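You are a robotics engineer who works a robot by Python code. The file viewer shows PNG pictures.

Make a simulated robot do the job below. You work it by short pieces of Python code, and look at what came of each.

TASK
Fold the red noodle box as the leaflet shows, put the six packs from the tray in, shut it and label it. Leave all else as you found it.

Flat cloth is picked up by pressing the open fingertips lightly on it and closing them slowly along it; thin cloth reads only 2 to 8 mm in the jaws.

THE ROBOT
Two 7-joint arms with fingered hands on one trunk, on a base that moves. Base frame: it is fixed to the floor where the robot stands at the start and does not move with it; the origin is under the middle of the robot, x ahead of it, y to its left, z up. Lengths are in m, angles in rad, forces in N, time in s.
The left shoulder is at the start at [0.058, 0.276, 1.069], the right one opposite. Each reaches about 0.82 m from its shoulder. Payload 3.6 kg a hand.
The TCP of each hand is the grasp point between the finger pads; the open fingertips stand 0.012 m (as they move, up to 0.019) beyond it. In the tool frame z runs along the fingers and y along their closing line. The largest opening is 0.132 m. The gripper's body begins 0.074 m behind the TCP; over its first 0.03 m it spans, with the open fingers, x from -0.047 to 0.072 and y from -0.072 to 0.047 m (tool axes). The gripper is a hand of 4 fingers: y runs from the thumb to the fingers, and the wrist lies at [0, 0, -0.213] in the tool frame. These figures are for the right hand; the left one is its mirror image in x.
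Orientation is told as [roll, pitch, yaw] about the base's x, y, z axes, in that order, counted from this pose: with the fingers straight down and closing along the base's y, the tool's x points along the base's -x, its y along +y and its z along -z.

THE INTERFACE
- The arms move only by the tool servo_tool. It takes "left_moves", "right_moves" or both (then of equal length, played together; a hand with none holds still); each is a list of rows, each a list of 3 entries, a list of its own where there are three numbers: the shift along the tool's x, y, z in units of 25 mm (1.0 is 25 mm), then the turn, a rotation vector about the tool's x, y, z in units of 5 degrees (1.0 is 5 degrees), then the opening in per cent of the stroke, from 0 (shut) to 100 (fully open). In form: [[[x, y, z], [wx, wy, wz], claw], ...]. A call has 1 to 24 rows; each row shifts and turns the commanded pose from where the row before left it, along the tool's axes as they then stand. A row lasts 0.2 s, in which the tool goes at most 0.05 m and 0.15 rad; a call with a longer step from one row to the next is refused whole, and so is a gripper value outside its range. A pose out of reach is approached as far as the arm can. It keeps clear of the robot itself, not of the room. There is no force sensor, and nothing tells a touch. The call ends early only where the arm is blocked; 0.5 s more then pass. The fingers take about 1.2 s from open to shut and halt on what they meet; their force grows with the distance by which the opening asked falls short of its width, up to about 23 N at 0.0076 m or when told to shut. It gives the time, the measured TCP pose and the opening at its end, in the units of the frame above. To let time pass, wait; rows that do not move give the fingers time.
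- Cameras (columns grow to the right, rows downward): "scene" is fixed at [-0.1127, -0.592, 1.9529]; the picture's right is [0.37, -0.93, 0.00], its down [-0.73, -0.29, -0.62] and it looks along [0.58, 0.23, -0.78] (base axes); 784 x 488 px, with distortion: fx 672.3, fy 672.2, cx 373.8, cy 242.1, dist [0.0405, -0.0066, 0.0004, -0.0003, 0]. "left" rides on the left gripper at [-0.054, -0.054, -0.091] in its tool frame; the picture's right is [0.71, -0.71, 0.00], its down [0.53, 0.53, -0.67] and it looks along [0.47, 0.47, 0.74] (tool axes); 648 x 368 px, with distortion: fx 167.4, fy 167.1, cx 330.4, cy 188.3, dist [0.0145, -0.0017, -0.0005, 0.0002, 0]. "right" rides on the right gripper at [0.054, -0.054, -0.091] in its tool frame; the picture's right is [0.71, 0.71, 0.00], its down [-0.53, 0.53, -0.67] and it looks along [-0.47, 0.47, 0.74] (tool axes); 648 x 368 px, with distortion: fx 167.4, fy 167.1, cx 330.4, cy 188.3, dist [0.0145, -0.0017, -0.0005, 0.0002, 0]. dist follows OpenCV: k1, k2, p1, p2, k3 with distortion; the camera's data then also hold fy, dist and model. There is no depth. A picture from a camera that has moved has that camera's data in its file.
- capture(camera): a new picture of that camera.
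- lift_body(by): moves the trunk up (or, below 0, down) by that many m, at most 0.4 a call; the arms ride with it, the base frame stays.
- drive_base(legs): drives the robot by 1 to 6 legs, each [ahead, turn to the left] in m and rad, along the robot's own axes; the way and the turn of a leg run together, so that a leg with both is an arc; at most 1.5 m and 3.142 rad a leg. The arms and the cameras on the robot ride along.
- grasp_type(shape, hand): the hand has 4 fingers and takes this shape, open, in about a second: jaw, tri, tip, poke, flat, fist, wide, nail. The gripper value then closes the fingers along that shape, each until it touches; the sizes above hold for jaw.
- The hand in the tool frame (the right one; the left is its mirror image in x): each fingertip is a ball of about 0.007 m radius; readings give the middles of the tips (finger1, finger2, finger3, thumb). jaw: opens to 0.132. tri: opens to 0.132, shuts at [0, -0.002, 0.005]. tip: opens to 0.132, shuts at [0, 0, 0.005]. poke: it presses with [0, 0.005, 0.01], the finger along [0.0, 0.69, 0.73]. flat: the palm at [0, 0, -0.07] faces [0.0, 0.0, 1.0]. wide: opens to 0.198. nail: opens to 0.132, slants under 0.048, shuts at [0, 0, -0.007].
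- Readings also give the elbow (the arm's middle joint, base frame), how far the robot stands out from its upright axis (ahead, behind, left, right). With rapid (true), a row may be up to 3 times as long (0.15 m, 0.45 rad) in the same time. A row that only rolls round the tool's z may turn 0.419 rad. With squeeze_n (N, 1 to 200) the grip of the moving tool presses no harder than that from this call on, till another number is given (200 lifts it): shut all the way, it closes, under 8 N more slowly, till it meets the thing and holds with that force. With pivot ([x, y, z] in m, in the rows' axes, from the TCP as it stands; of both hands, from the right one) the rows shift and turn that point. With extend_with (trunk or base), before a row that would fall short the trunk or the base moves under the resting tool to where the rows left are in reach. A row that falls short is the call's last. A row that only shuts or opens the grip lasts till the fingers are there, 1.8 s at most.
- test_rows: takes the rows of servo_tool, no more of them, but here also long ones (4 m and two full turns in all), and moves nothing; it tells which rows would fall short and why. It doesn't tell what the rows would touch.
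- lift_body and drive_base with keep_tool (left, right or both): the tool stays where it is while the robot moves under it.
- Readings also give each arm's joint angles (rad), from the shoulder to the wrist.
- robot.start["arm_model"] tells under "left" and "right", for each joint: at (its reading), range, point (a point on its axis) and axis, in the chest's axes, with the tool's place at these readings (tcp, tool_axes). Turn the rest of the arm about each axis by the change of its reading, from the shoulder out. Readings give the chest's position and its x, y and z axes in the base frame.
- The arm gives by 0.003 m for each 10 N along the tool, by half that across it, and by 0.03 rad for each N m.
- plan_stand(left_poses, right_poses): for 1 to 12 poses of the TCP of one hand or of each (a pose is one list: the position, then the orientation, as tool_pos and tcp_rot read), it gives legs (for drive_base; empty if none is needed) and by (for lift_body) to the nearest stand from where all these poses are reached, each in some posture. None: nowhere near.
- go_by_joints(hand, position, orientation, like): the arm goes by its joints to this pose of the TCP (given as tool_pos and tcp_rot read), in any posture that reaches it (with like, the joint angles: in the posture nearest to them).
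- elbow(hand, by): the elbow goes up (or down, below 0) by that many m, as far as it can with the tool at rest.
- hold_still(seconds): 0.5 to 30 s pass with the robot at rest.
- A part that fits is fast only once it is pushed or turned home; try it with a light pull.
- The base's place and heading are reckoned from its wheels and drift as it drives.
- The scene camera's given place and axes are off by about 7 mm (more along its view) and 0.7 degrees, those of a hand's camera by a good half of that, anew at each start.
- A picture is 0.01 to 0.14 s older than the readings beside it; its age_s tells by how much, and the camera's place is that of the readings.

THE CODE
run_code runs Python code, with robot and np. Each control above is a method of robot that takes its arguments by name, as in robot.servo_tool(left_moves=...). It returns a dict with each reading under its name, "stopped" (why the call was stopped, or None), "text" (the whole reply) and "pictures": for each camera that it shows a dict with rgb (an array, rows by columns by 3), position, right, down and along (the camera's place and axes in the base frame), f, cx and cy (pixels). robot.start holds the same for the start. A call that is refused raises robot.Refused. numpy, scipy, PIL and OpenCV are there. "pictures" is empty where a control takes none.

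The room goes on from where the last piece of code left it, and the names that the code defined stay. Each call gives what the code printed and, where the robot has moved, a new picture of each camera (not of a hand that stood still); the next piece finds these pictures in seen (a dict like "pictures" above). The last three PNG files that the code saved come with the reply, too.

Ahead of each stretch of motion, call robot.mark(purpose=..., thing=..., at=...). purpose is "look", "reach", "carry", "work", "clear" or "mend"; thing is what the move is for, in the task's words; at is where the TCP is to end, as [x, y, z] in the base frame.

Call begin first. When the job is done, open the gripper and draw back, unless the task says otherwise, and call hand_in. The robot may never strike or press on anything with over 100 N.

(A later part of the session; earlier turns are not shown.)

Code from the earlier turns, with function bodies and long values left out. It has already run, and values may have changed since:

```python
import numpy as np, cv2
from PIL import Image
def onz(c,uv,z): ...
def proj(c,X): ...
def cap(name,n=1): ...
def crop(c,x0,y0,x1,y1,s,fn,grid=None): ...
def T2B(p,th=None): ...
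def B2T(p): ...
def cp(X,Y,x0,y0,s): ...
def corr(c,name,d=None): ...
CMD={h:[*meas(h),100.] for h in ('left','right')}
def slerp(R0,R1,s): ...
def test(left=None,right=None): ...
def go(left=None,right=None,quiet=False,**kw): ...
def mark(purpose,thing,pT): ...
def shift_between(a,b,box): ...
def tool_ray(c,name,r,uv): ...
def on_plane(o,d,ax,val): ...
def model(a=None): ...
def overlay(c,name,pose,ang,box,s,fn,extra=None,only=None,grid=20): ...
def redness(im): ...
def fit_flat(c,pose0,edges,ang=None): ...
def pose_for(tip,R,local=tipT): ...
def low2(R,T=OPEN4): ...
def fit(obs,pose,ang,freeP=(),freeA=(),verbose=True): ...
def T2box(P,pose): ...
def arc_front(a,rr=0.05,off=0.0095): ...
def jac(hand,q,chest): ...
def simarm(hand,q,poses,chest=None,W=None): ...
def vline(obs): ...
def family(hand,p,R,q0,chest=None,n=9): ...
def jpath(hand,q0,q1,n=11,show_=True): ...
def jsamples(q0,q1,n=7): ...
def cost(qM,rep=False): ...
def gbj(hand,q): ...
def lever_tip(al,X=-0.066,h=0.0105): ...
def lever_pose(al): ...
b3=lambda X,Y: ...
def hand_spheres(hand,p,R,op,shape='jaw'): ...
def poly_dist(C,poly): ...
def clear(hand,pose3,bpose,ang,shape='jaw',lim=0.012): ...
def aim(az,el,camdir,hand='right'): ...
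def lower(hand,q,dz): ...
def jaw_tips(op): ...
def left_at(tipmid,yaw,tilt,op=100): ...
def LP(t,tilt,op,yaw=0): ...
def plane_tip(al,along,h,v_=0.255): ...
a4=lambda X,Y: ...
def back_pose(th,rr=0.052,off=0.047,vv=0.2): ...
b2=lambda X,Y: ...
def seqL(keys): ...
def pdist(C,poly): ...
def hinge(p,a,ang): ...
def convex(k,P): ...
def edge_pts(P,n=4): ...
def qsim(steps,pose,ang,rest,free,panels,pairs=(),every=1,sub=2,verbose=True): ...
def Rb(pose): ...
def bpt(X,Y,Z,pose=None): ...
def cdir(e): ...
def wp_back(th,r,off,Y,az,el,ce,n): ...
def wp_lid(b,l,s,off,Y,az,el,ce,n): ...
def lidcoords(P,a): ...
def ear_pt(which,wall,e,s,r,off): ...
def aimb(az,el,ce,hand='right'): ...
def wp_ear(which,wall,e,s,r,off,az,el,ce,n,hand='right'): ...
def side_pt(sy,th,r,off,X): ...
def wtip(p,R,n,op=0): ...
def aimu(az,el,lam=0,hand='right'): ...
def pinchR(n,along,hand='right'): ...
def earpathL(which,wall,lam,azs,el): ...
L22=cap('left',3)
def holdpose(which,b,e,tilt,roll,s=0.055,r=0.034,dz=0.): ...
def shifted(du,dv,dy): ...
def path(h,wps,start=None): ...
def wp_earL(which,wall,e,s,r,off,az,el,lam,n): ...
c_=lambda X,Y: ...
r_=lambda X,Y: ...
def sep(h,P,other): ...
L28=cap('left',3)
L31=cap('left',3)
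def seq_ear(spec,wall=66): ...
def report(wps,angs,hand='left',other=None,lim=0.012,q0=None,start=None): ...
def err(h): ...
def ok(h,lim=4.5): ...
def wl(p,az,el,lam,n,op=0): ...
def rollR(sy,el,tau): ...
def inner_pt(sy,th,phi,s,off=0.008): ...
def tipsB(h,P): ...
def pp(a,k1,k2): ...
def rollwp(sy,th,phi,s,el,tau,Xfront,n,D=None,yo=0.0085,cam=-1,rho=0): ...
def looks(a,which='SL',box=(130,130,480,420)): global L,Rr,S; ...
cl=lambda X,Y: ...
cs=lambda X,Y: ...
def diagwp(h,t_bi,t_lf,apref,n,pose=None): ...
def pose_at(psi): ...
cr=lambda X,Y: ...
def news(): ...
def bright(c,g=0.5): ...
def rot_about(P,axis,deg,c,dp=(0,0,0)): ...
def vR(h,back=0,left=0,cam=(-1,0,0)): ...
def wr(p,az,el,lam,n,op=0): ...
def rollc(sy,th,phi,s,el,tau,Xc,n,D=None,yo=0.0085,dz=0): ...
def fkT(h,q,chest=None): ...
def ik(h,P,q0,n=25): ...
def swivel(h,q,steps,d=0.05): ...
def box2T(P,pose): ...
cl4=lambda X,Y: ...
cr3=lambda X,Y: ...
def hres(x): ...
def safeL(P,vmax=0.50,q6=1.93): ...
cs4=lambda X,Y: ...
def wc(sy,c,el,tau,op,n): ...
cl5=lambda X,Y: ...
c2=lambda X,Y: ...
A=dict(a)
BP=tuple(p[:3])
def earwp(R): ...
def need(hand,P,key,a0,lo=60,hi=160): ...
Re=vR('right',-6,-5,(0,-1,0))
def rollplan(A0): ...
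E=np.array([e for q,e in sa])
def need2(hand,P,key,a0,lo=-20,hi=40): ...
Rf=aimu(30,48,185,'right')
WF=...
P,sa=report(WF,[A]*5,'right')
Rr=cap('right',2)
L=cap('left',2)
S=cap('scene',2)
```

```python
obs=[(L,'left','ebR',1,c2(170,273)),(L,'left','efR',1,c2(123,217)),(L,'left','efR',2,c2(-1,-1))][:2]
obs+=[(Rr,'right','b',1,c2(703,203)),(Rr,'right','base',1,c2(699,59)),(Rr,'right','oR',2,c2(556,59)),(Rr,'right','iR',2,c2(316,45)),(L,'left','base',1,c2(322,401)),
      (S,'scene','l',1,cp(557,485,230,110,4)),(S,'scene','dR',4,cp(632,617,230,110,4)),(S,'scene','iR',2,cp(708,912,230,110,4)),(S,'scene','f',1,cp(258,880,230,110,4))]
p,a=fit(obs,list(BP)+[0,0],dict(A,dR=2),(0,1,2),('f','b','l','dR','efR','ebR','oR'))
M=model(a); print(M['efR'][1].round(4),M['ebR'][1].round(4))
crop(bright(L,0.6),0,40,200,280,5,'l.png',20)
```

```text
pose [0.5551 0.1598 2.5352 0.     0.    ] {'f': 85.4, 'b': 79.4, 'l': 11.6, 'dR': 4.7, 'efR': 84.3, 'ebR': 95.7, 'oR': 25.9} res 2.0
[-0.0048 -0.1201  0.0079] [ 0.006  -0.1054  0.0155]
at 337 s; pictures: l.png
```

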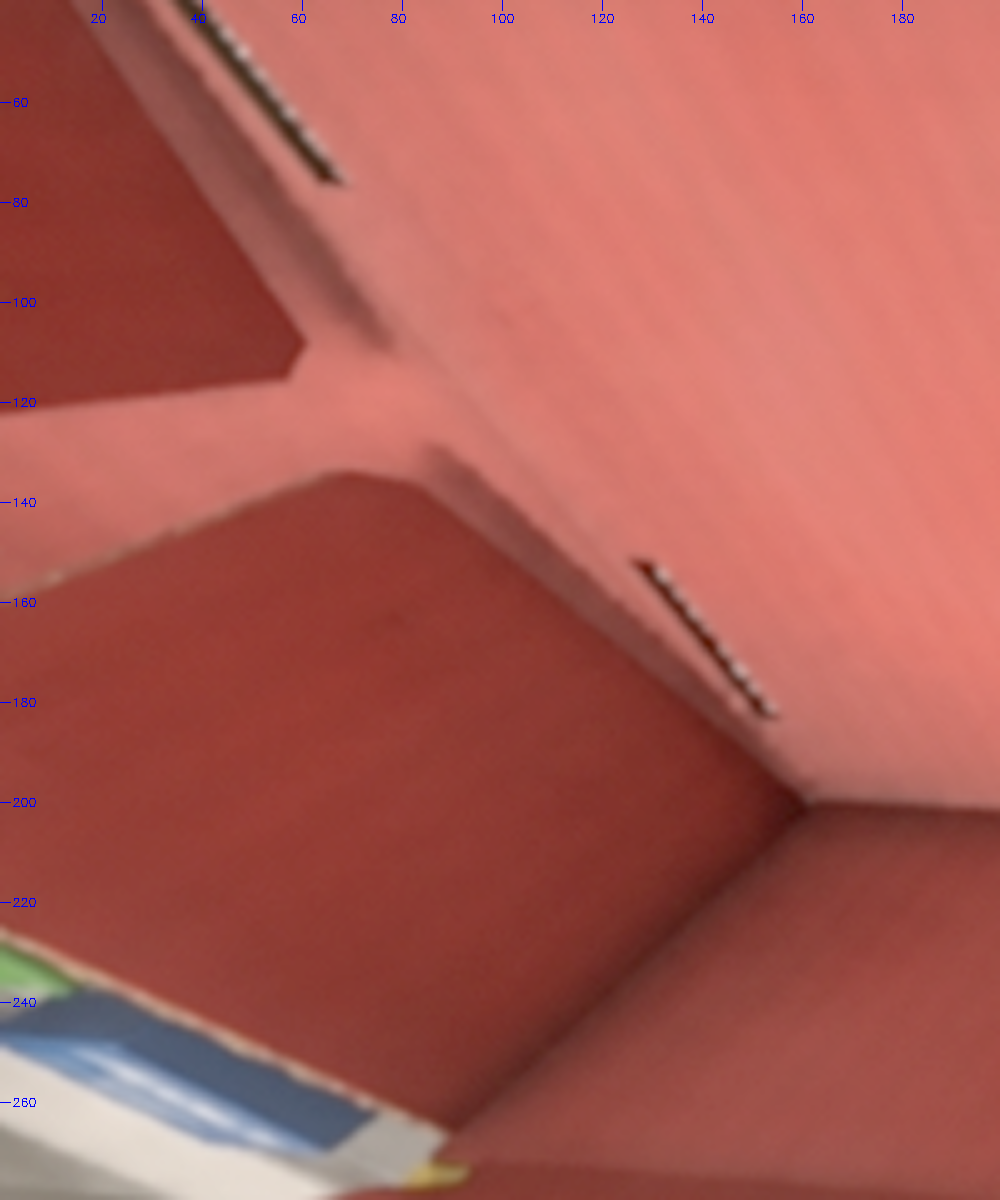

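```python
A.update(efR=82,ebR=83,oR=25.7,b=88.5,l=-2,dR=5,f=84.5)
WA=[wr((0.035,-0.165,0.146),34,46,195,2,0),wr((-0.060,-0.235,0.118),48,36,245,3,0),wr((-0.098,-0.268,0.070),52,28,266,2,0),wr((-0.098,-0.266,0.034),52,25,270,2,0)]
P,sa=report(WA,[A]*4,'right')
print([clear('right',p,BP,A,lim=0.012) for p in P])
test(None,P)
r=robot.hold_still(seconds=20); STATE=r
```

```text
1 tip [ 0.035 -0.165  0.146] q [ 0.19  0.65 -0.79  2.24  0.16 -1.18  0.1 ] elb [ 0.359 -0.35   1.097] {} 0.157
7 tip [-0.06  -0.235  0.118] q [-0.38  0.82 -0.54  2.3   0.39 -0.55  0.4 ] elb [ 0.2   -0.421  1.137] {} 0.252
10 tip [-0.098 -0.268  0.07 ] q [-0.43  0.97 -0.68  2.06  0.65 -0.    0.46] elb [ 0.198 -0.449  1.172] {} 0.296
12 tip [-0.098 -0.266  0.034] q [-0.32  0.95 -0.84  1.88  0.68  0.19  0.51] elb [ 0.221 -0.442  1.157] {} 0.292
[{}, {}, {}, {}, {}, {}, {}, {}, {}, {}, {}, {}, {}]
right 13 every row is in reach
right
at 357 s; pictures: scene
```

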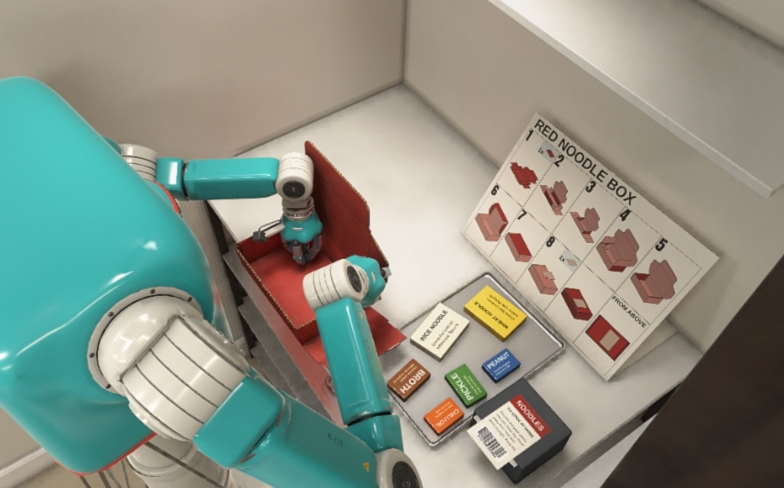

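```python
mark('reach','right side wall of the box',WA[-1][0])
r=go(None,P); ok('left',10)
Rr=cap('right',2); L=cap('left',2); S=cap('scene',4)
crop(bright(Rr,0.7),0,0,648,368,2,'r.png',20); overlay(S,'scene',BP,dict(A),(230,110,480,400),4,'s.png')
```

```text
left p [0.5883 0.2161 0.8567] z [-0.06 -0.08 -1.  ] y [ 0.72 -0.69  0.01] open 0.0 elb [0.353 0.38  1.093] q [ 0.54  0.08 -0.64  1.23  0.48 -1.6  -0.2 ]
right p [ 0.462  -0.1092  0.8783] z [ 0.55  0.73 -0.42] y [ 0.74 -0.19  0.65] open 0.0 elb [ 0.217 -0.44   1.158] q [-0.34  0.94 -0.82  1.89  0.64  0.19  0.52]
chest [0.192 0.081 1.348] t 360.0
right joints allow a turn about the tool's z of [2.967, -5.236]
 err right [-2.  -0.2 -0.1] [ 0.2 -0.4 -0.3]
left err [ 1.2 -1.4  7.4] [-0.3 -0.5  0. ]
at 360 s; pictures: scene, right, r.png, s.png
```

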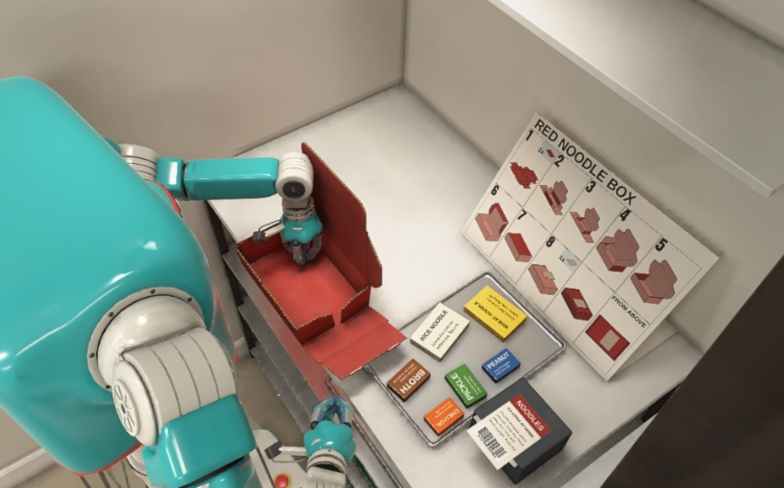

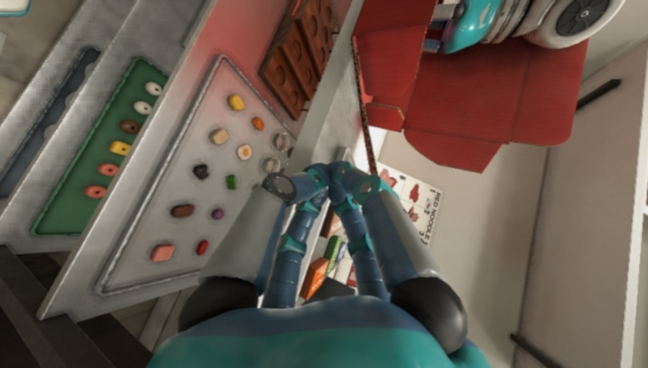

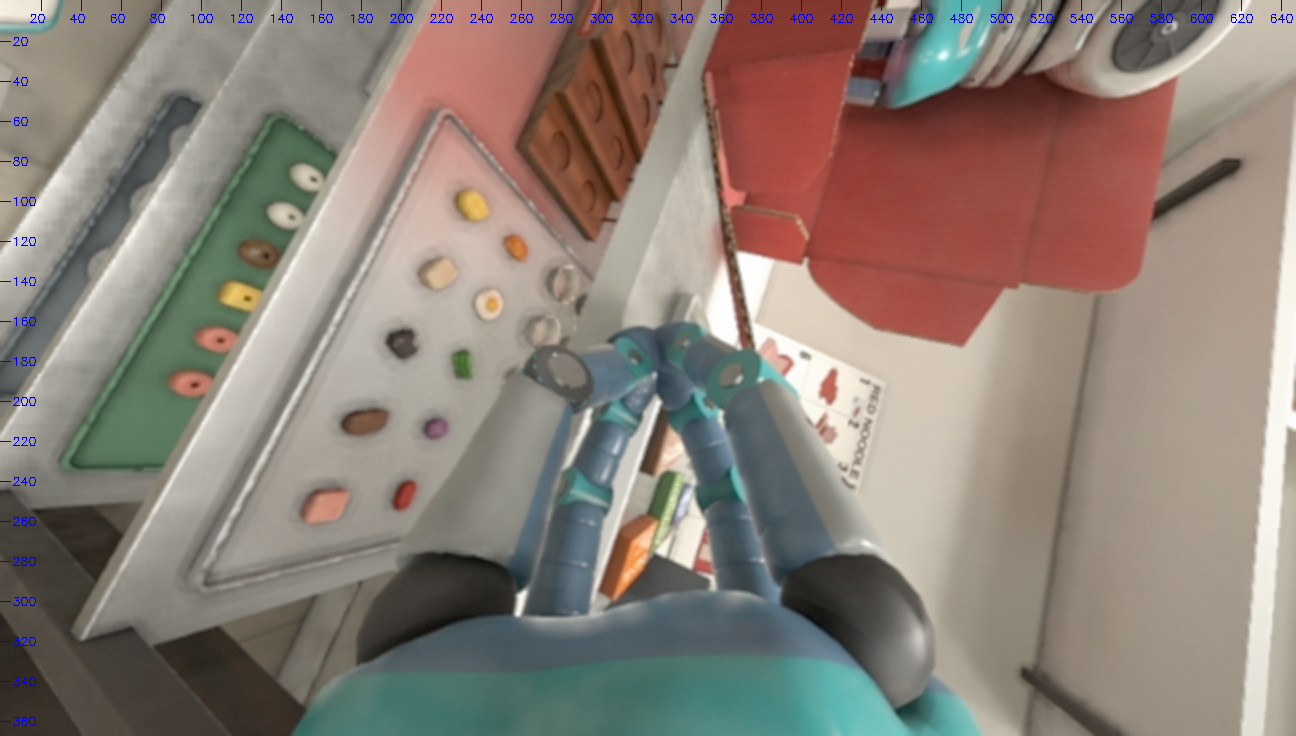

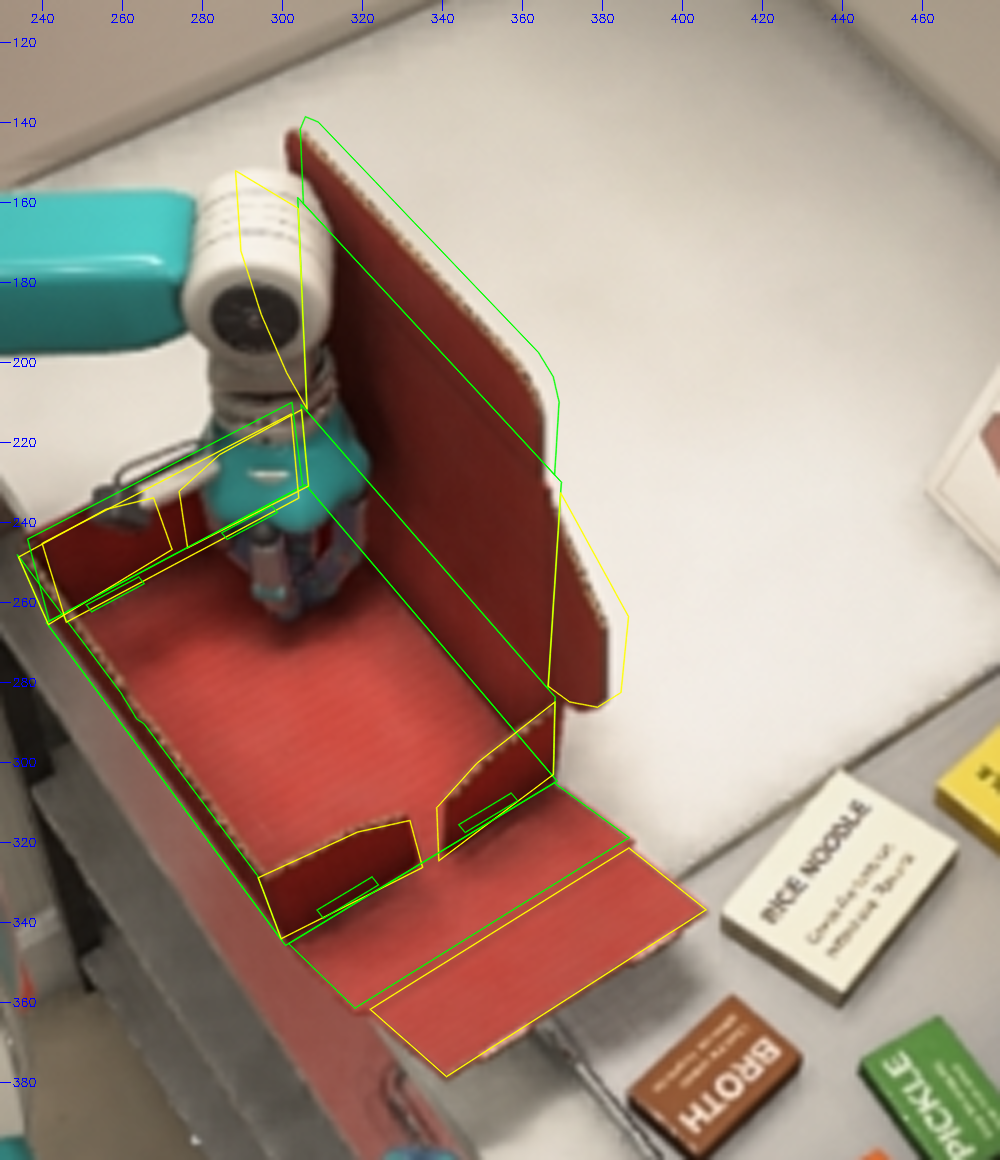

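```python
c4=lambda X,Y:cp(X,Y,230,110,4)
obs=[(Rr,'right','b',1,c2(805,263)),(Rr,'right','l',1,c2(1019,287)),(Rr,'right','dR',4,c2(963,347)),(Rr,'right','dR',3,c2(878,329)),(Rr,'right','base',0,c2(708,73)),(Rr,'right','f',1,c2(853,52)),
     (L,'left','base',1,c2(322,401)),(L,'left','b',1,c2(176,541)),
     (S,'scene','l',1,c4(549,484)),(S,'scene','b',1,c4(562,705)),(S,'scene','dR',4,c4(608,628)),(S,'scene','dR',3,c4(608,698)),(S,'scene','iR',2,c4(708,912)),(S,'scene','iR',1,c4(447,1077)),(S,'scene','f',1,c4(258,878)),(S,'scene','base',0,c4(285,943))]
p,a=fit(obs,list(BP)+[0,0],dict(A),(0,1,2),('f','b','l','dR','oR'))
p2,a2=fit(obs,list(BP)+[0,0],dict(A),(),('f','b','l','dR','oR'))
for aa0 in (a,a2):
    print(model(aa0)['dR'].round(4)[:4].tolist())
    print([ (th,phi,round(pp(dict(aa0,oR=th,iR=phi),'iR','dR')*1000,1)) for th,phi in ((72,0),(76,0),(78,12),(82,12),(88,20),(88,40),(90,64),(90,90))])
overlay(Rr,'right',BP,a2,(330,0,620,200),4,'r.png')
```

```text
pose [0.5584 0.1607 1.4123 0.     0.    ] {'f': 85.8, 'b': 86.6, 'l': 3.1, 'dR': 10.9, 'oR': 26.2} res 1.8
pose [0.5582 0.1629 1.3821 0.     0.    ] {'f': 86.9, 'b': 86.8, 'l': 2.7, 'dR': 9.7, 'oR': 25.2} res 2.6
[[0.0822, -0.107, 0.0689], [0.0786, -0.1257, 0.0789], [0.0744, -0.1482, 0.1019], [0.0713, -0.1649, 0.1329]]
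[(72, 0, np.float64(2.3)), (76, 0, np.float64(4.1)), (78, 12, np.float64(5.9)), (82, 12, np.float64(6.8)), (88, 20, np.float64(8.1)), (88, 40, np.float64(8.3)), (90, 64, np.float64(9.0)), (90, 90, np.float64(9.2))]
[[0.0819, -0.107, 0.0689], [0.0788, -0.1257, 0.0789], [0.0752, -0.1484, 0.102], [0.0726, -0.1652, 0.133]]
[(72, 0, np.float64(3.5)), (76, 0, np.float64(5.1)), (78, 12, np.float64(6.3)), (82, 12, np.float64(7.0)), (88, 20, np.float64(8.1)), (88, 40, np.float64(8.3)), (90, 64, np.float64(8.9)), (90, 90, np.float64(9.1))]
at 360 s; pictures: r.png
```

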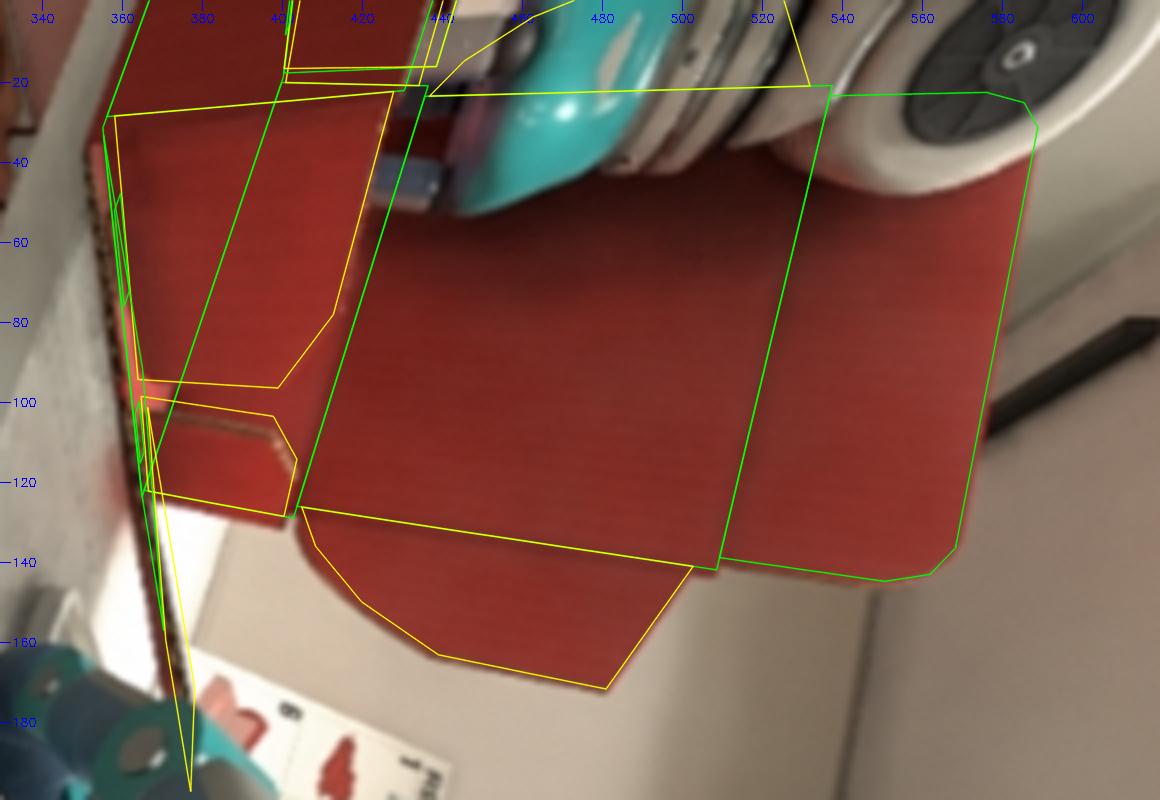

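```python
BP=(0.5583,0.1615,1.4); A.update(f=86,b=86.5,l=-0.5,dR=10,oR=25.7,iR=0)
def need3(P,phi):
    C,rad,nm=hand_spheres('right',*P)
    for e in np.arange(100,15,-1.):
        M=model(dict(A,oR=e,iR=phi))
        for k in ('oR','iR'):
            d=(poly_dist(C,box2T(M[k],BP))-rad-0.0015)
            if d.min()<0: return e,k,nm[d.argmin()],T2box(C[d.argmin()],BP).round(3).tolist()
WB=[wr((-0.072,-0.243,0.027),53,23,-90,2,0),wr((-0.050,-0.226,0.028),54,21,-90,2,0),wr((-0.043,-0.216,0.048),58,16,-90,2,0),wr((-0.034,-0.200,0.070),66,13,-90,2,5),wr((-0.026,-0.178,0.084),74,16,-90,2,28),
    rollc(-1,78,12,0.042,24,13,-0.018,3,D=0.062),rollc(-1,88,36,0.044,33,10,-0.018,3,D=0.065)]
an=[A,A,dict(A,oR=38),dict(A,oR=50,iR=4),dict(A,oR=64,iR=8),dict(A,oR=78,iR=12),dict(A,oR=88,iR=36)]
P,sa=report(WB,an,'right')
for w,a_ in zip(WB,an): print(need3(w[:3],a_['iR']),round(w[2]),tipsB('right',w).round(3).tolist())
cc=corr(S,'scene'); print(T2box(B2T(onz(cc,[(362,365),(432,446),(488,273)],0.853)),BP).round(3))
```

```text
1 tip [-0.072 -0.243  0.027] q [-0.21  0.89 -0.89  1.81  0.65  0.2   0.57] elb [ 0.246 -0.428  1.139] {'iR': 'f2 11', 'table': 'f3 10'} 0.264
3 tip [-0.05  -0.226  0.028] q [-0.12  0.87 -0.94  1.76  0.65  0.22  0.6 ] elb [ 0.269 -0.418  1.129] {'iR': 'f1 -8', 'table': 'f3 8'} 0.242
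5 tip [-0.043 -0.216  0.048] q [-0.02  0.91 -1.05  1.74  0.62  0.34  0.67] elb [ 0.299 -0.423  1.139] {'iR': 'f1 -5'} 0.232
7 tip [-0.034 -0.2    0.07 ] q [ 0.17  0.97 -1.21  1.73  0.56  0.43  0.81] elb [ 0.348 -0.424  1.157] {'iR': 'f1 3'} 0.214
9 tip [-0.026 -0.178  0.084] q [ 0.37  1.01 -1.36  1.76  0.51  0.38  0.94] elb [ 0.397 -0.418  1.178] {'iR': 'f1 -0'} 0.187
12 tip [-0.018 -0.158  0.089] q [ 0.47  1.01 -1.38  1.85  0.48  0.16  0.92] elb [ 0.42  -0.411  1.189] {'iR': 'f1 -0'} 0.161
15 tip [-0.018 -0.121  0.091] q [ 0.61  0.94 -1.44  1.92  0.52 -0.12  0.96] elb [ 0.453 -0.386  1.193] {'efR': 'f4 8', 'oR': 'f4 7', 'iR': 'f1 -0'} 0.117
(np.float64(21.0), 'iR', 'f2', [-0.065, -0.257, 0.045]) 0 [[-0.075, -0.238, 0.032], [-0.067, -0.244, 0.032], [-0.069, -0.248, 0.022], [-0.077, -0.242, 0.022]]
(np.float64(30.0), 'iR', 'f1', [-0.073, -0.226, 0.053]) 0 [[-0.053, -0.222, 0.033], [-0.045, -0.227, 0.033], [-0.047, -0.23, 0.023], [-0.055, -0.225, 0.023]]
(np.float64(40.0), 'iR', 'f1', [-0.073, -0.222, 0.078]) 0 [[-0.046, -0.212, 0.053], [-0.038, -0.217, 0.053], [-0.04, -0.22, 0.043], [-0.048, -0.215, 0.043]]
(np.float64(49.0), 'iR', 'f1', [-0.065, -0.211, 0.1]) 5 [[-0.04, -0.196, 0.077], [-0.027, -0.201, 0.077], [-0.028, -0.204, 0.063], [-0.041, -0.199, 0.063]]
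(np.float64(64.0), 'iR', 'f1', [-0.042, -0.168, 0.101]) 28 [[-0.042, -0.168, 0.101], [-0.007, -0.178, 0.101], [-0.01, -0.188, 0.067], [-0.045, -0.178, 0.067]]
(np.float64(78.0), 'iR', 'f1', [-0.048, -0.139, 0.115]) 56 [[-0.048, -0.139, 0.115], [0.012, -0.152, 0.121], [0.012, -0.177, 0.064], [-0.048, -0.164, 0.058]]
(np.float64(88.0), 'iR', 'f1', [-0.05, -0.099, 0.115]) 59 [[-0.05, -0.099, 0.115], [0.014, -0.108, 0.121], [0.014, -0.143, 0.067], [-0.05, -0.134, 0.061]]
[[-0.011 -0.219  0.011]
 [-0.003 -0.412  0.011]
 [ 0.313 -0.199  0.011]]
at 360 s; pictures: none, as the robot has not moved
```

```python
WB=[wr((-0.068,-0.247,0.025),56,22,-90,2,0),wr((-0.042,-0.229,0.027),60,20,-90,2,0),wr((-0.036,-0.217,0.048),64,15,-90,2,0),wr((-0.029,-0.199,0.071),70,13,-90,2,8),wr((-0.023,-0.178,0.084),75,16,-90,2,30)]
an=[A,A,dict(A,oR=38),dict(A,oR=50,iR=4),dict(A,oR=64,iR=8)]
PR,sa=report(WB,an,'right')
for w,a_ in zip(WB,an): print(need3(w[:3],a_['iR']))
cL=CMD['left'][0]+CMD['left'][1][:,2]*0.005+[0,0,0.007]
PL=path('left',[rot_about(CMD['left'],Rb(BP)[:,1],2.7,cL)+(0,4)])
print(Rb(BP).T@PL[-1][1][:,2])
if safeL(PL,0.475):
    test(None,PR)
    mark('work','right side wall of the box',WB[-1][0])
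    r=go(PL,PR,quiet=True); news(); ok('right'); ok('left',10); print(B2T(STATE['right_elbow']).round(3))
    looks(dict(A,oR=64,iR=8),'SLR',(200,110,450,420))
```

```text
1 tip [-0.068 -0.247  0.025] q [-0.12  0.95 -1.    1.76  0.63  0.28  0.63] elb [ 0.273 -0.434  1.147] {'iR': 'f1 11', 'table': 'f3 6'} 0.267
3 tip [-0.042 -0.229  0.027] q [ 0.05  0.94 -1.12  1.69  0.61  0.34  0.73] elb [ 0.316 -0.426  1.146] {'iR': 'f1 -9', 'table': 'f3 6'} 0.244
5 tip [-0.036 -0.217  0.048] q [ 0.14  0.96 -1.2   1.67  0.56  0.45  0.8 ] elb [ 0.34  -0.424  1.153] {'iR': 'f1 -5'} 0.232
7 tip [-0.029 -0.199  0.071] q [ 0.27  0.99 -1.3   1.69  0.52  0.48  0.89] elb [ 0.372 -0.422  1.166] {'iR': 'f1 1'} 0.211
9 tip [-0.023 -0.178  0.084] q [ 0.4   1.01 -1.38  1.74  0.49  0.39  0.98] elb [ 0.403 -0.416  1.181] {'iR': 'f1 -1'} 0.187
(np.float64(18.0), 'iR', 'f2', [-0.061, -0.257, 0.039])
(np.float64(31.0), 'iR', 'f1', [-0.078, -0.237, 0.065])
(np.float64(40.0), 'iR', 'f1', [-0.072, -0.23, 0.083])
(np.float64(49.0), 'iR', 'f1', [-0.049, -0.203, 0.091])
(np.float64(64.0), 'iR', 'f1', [-0.04, -0.168, 0.102])
[-0.11650912 -0.06946582 -0.99075735]
left elbow v max 0.376 end 0.372 |q6| max 1.60 q end [ 0.57  0.05 -0.63  1.13  0.51 -1.6  -0.22] OK
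right 10 every row is in reach
right 
right err [-0.6 -0.6  0.8] [-0.4 -0.3 -0.3]
left err [ 3.1 -0.9  8.7] [-0.2 -0.9 -0.2]
[ 0.402 -0.42   1.178]
at 362 s; pictures: scene, right, s.png, l.png, r.png
```

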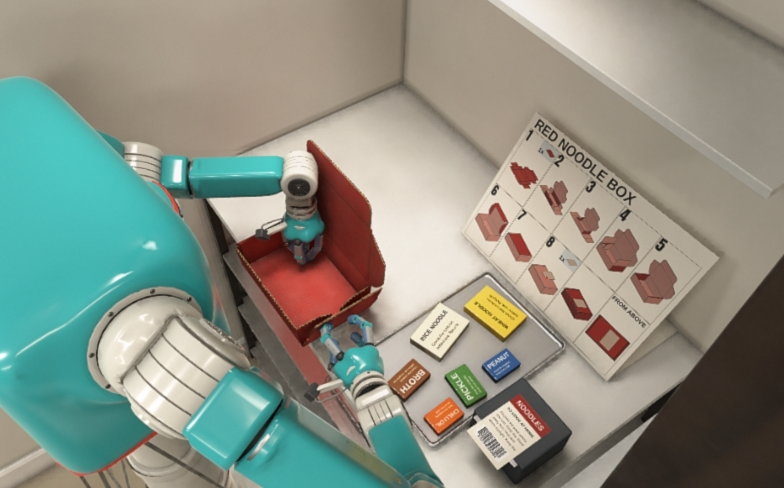

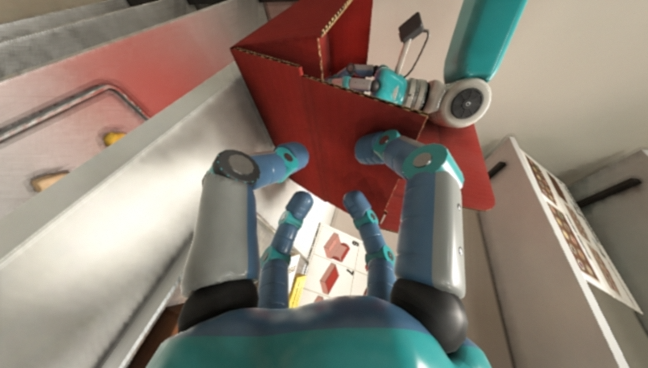

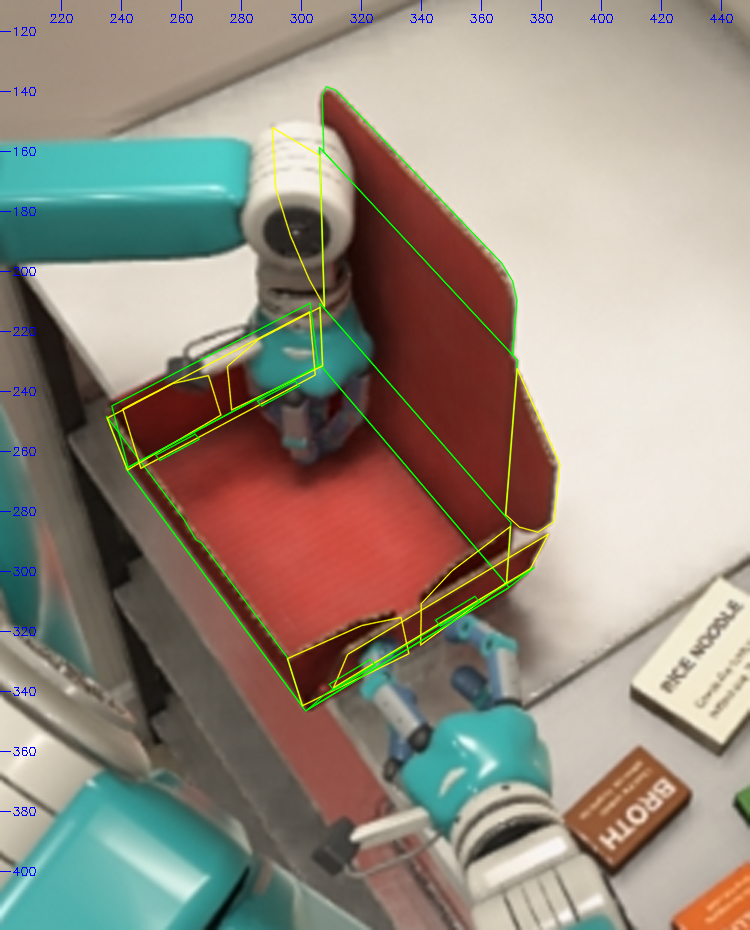

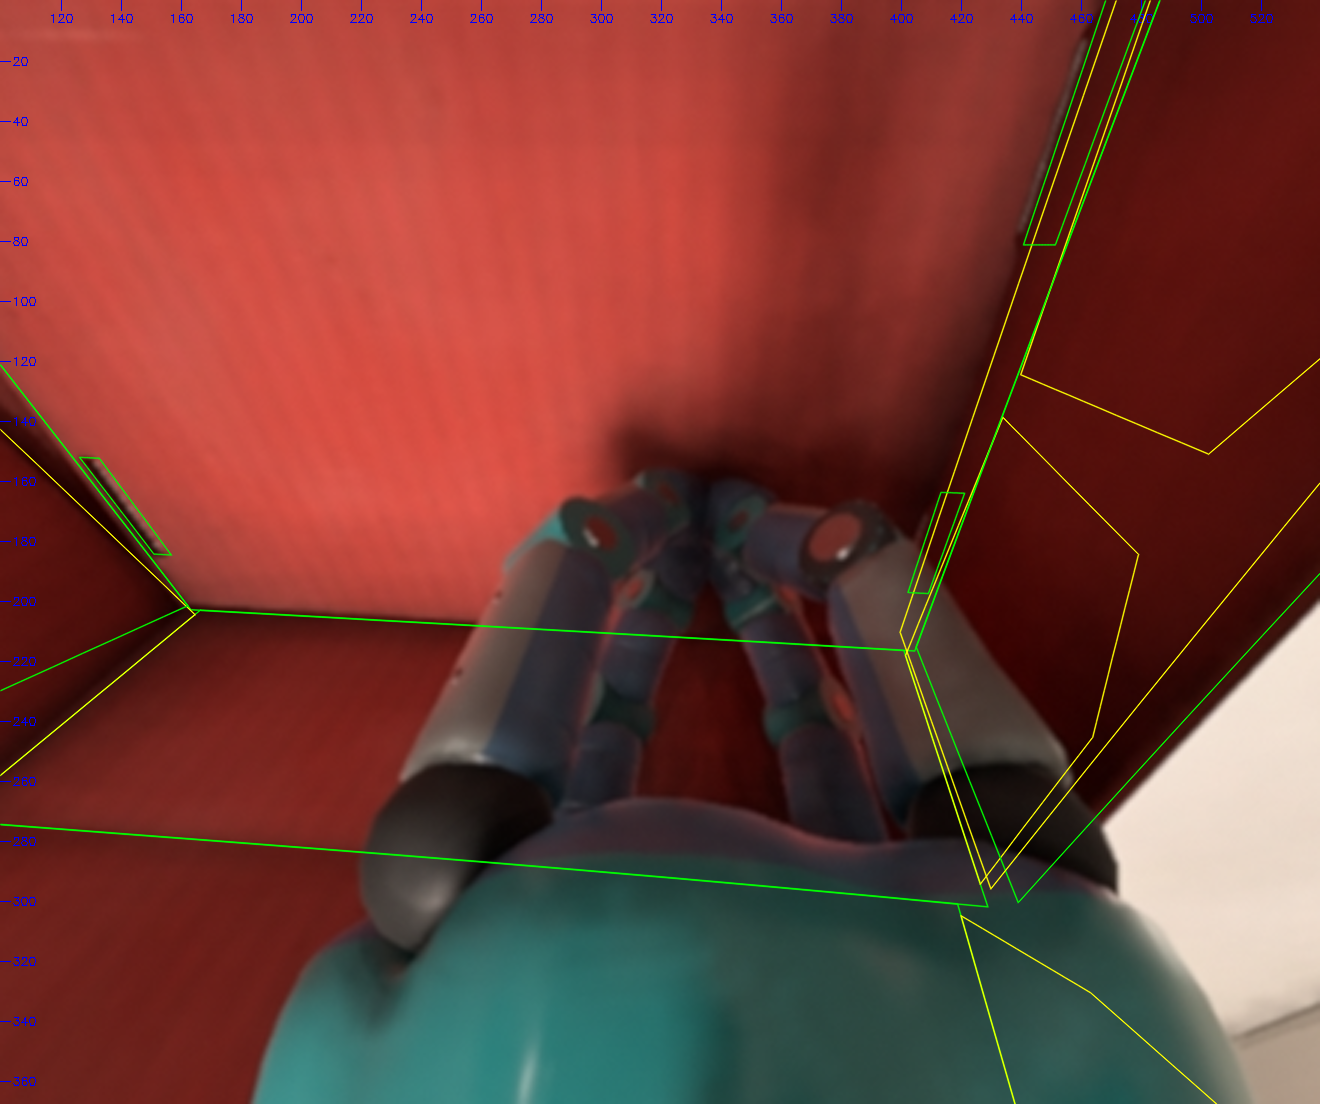

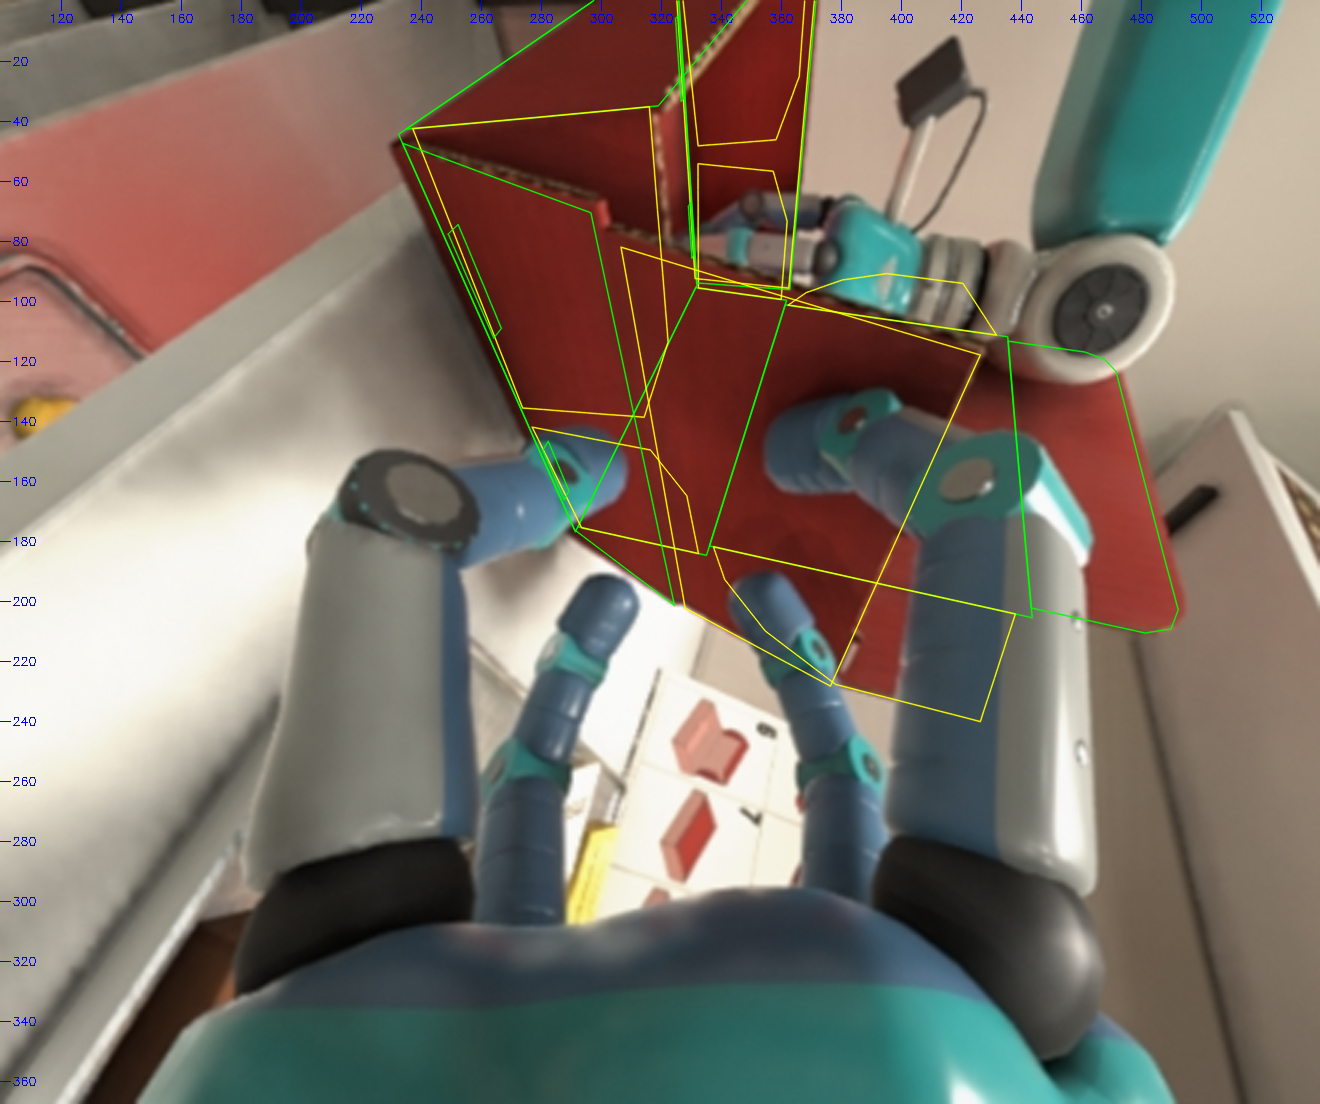

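```python
A.update(efR=90,ebR=90,oR=66,iR=3)
WC=[rollc(-1,78,12,0.042,24,13,-0.018,3,D=0.062),rollc(-1,88,36,0.044,33,10,-0.018,3,D=0.065),rollc(-1,90,64,0.045,47,8,-0.018,3)]
an=[dict(A,oR=78,iR=12),dict(A,oR=88,iR=36),dict(A,oR=90,iR=64)]
PR,sa=report(WC,an,'right')
mark('work','right inner wall of the box',WC[-1][0])
r=go(None,PR,quiet=True); news(); ok('right'); ok('left',11); print(B2T(STATE['right_elbow']).round(3))
looks(dict(A,oR=90,iR=64),'SR',(200,110,450,420)); L=cap('left',3); crop(bright(L,0.6),0,0,648,368,2,'l.png',20)
```

```text
2 tip [-0.018 -0.158  0.089] q [ 0.47  1.   -1.37  1.85  0.46  0.15  0.95] elb [ 0.419 -0.411  1.189] {'iR': 'f1 -0'} 0.161
5 tip [-0.018 -0.121  0.091] q [ 0.61  0.94 -1.44  1.92  0.49 -0.12  0.99] elb [ 0.454 -0.386  1.194] {'oR': 'f4 7', 'iR': 'f1 -0'} 0.118
8 tip [-0.018 -0.103  0.081] q [ 0.78  0.85 -1.52  1.96  0.57 -0.45  1.02] elb [ 0.494 -0.35   1.206] {'efR': 'f4 3', 'ebR': 'f3 10', 'oR': 'f4 -0', 'iR': 'f1 -1'} 0.091
right err [-1.  -2.2  1.1] [ 0.1 -0.4  0.1]
left err [ 3.1 -0.9  8.7] [-0.2 -0.9 -0.2]
[ 0.49  -0.354  1.202]
at 365 s; pictures: scene, right, s.png, r.png, l.png
```

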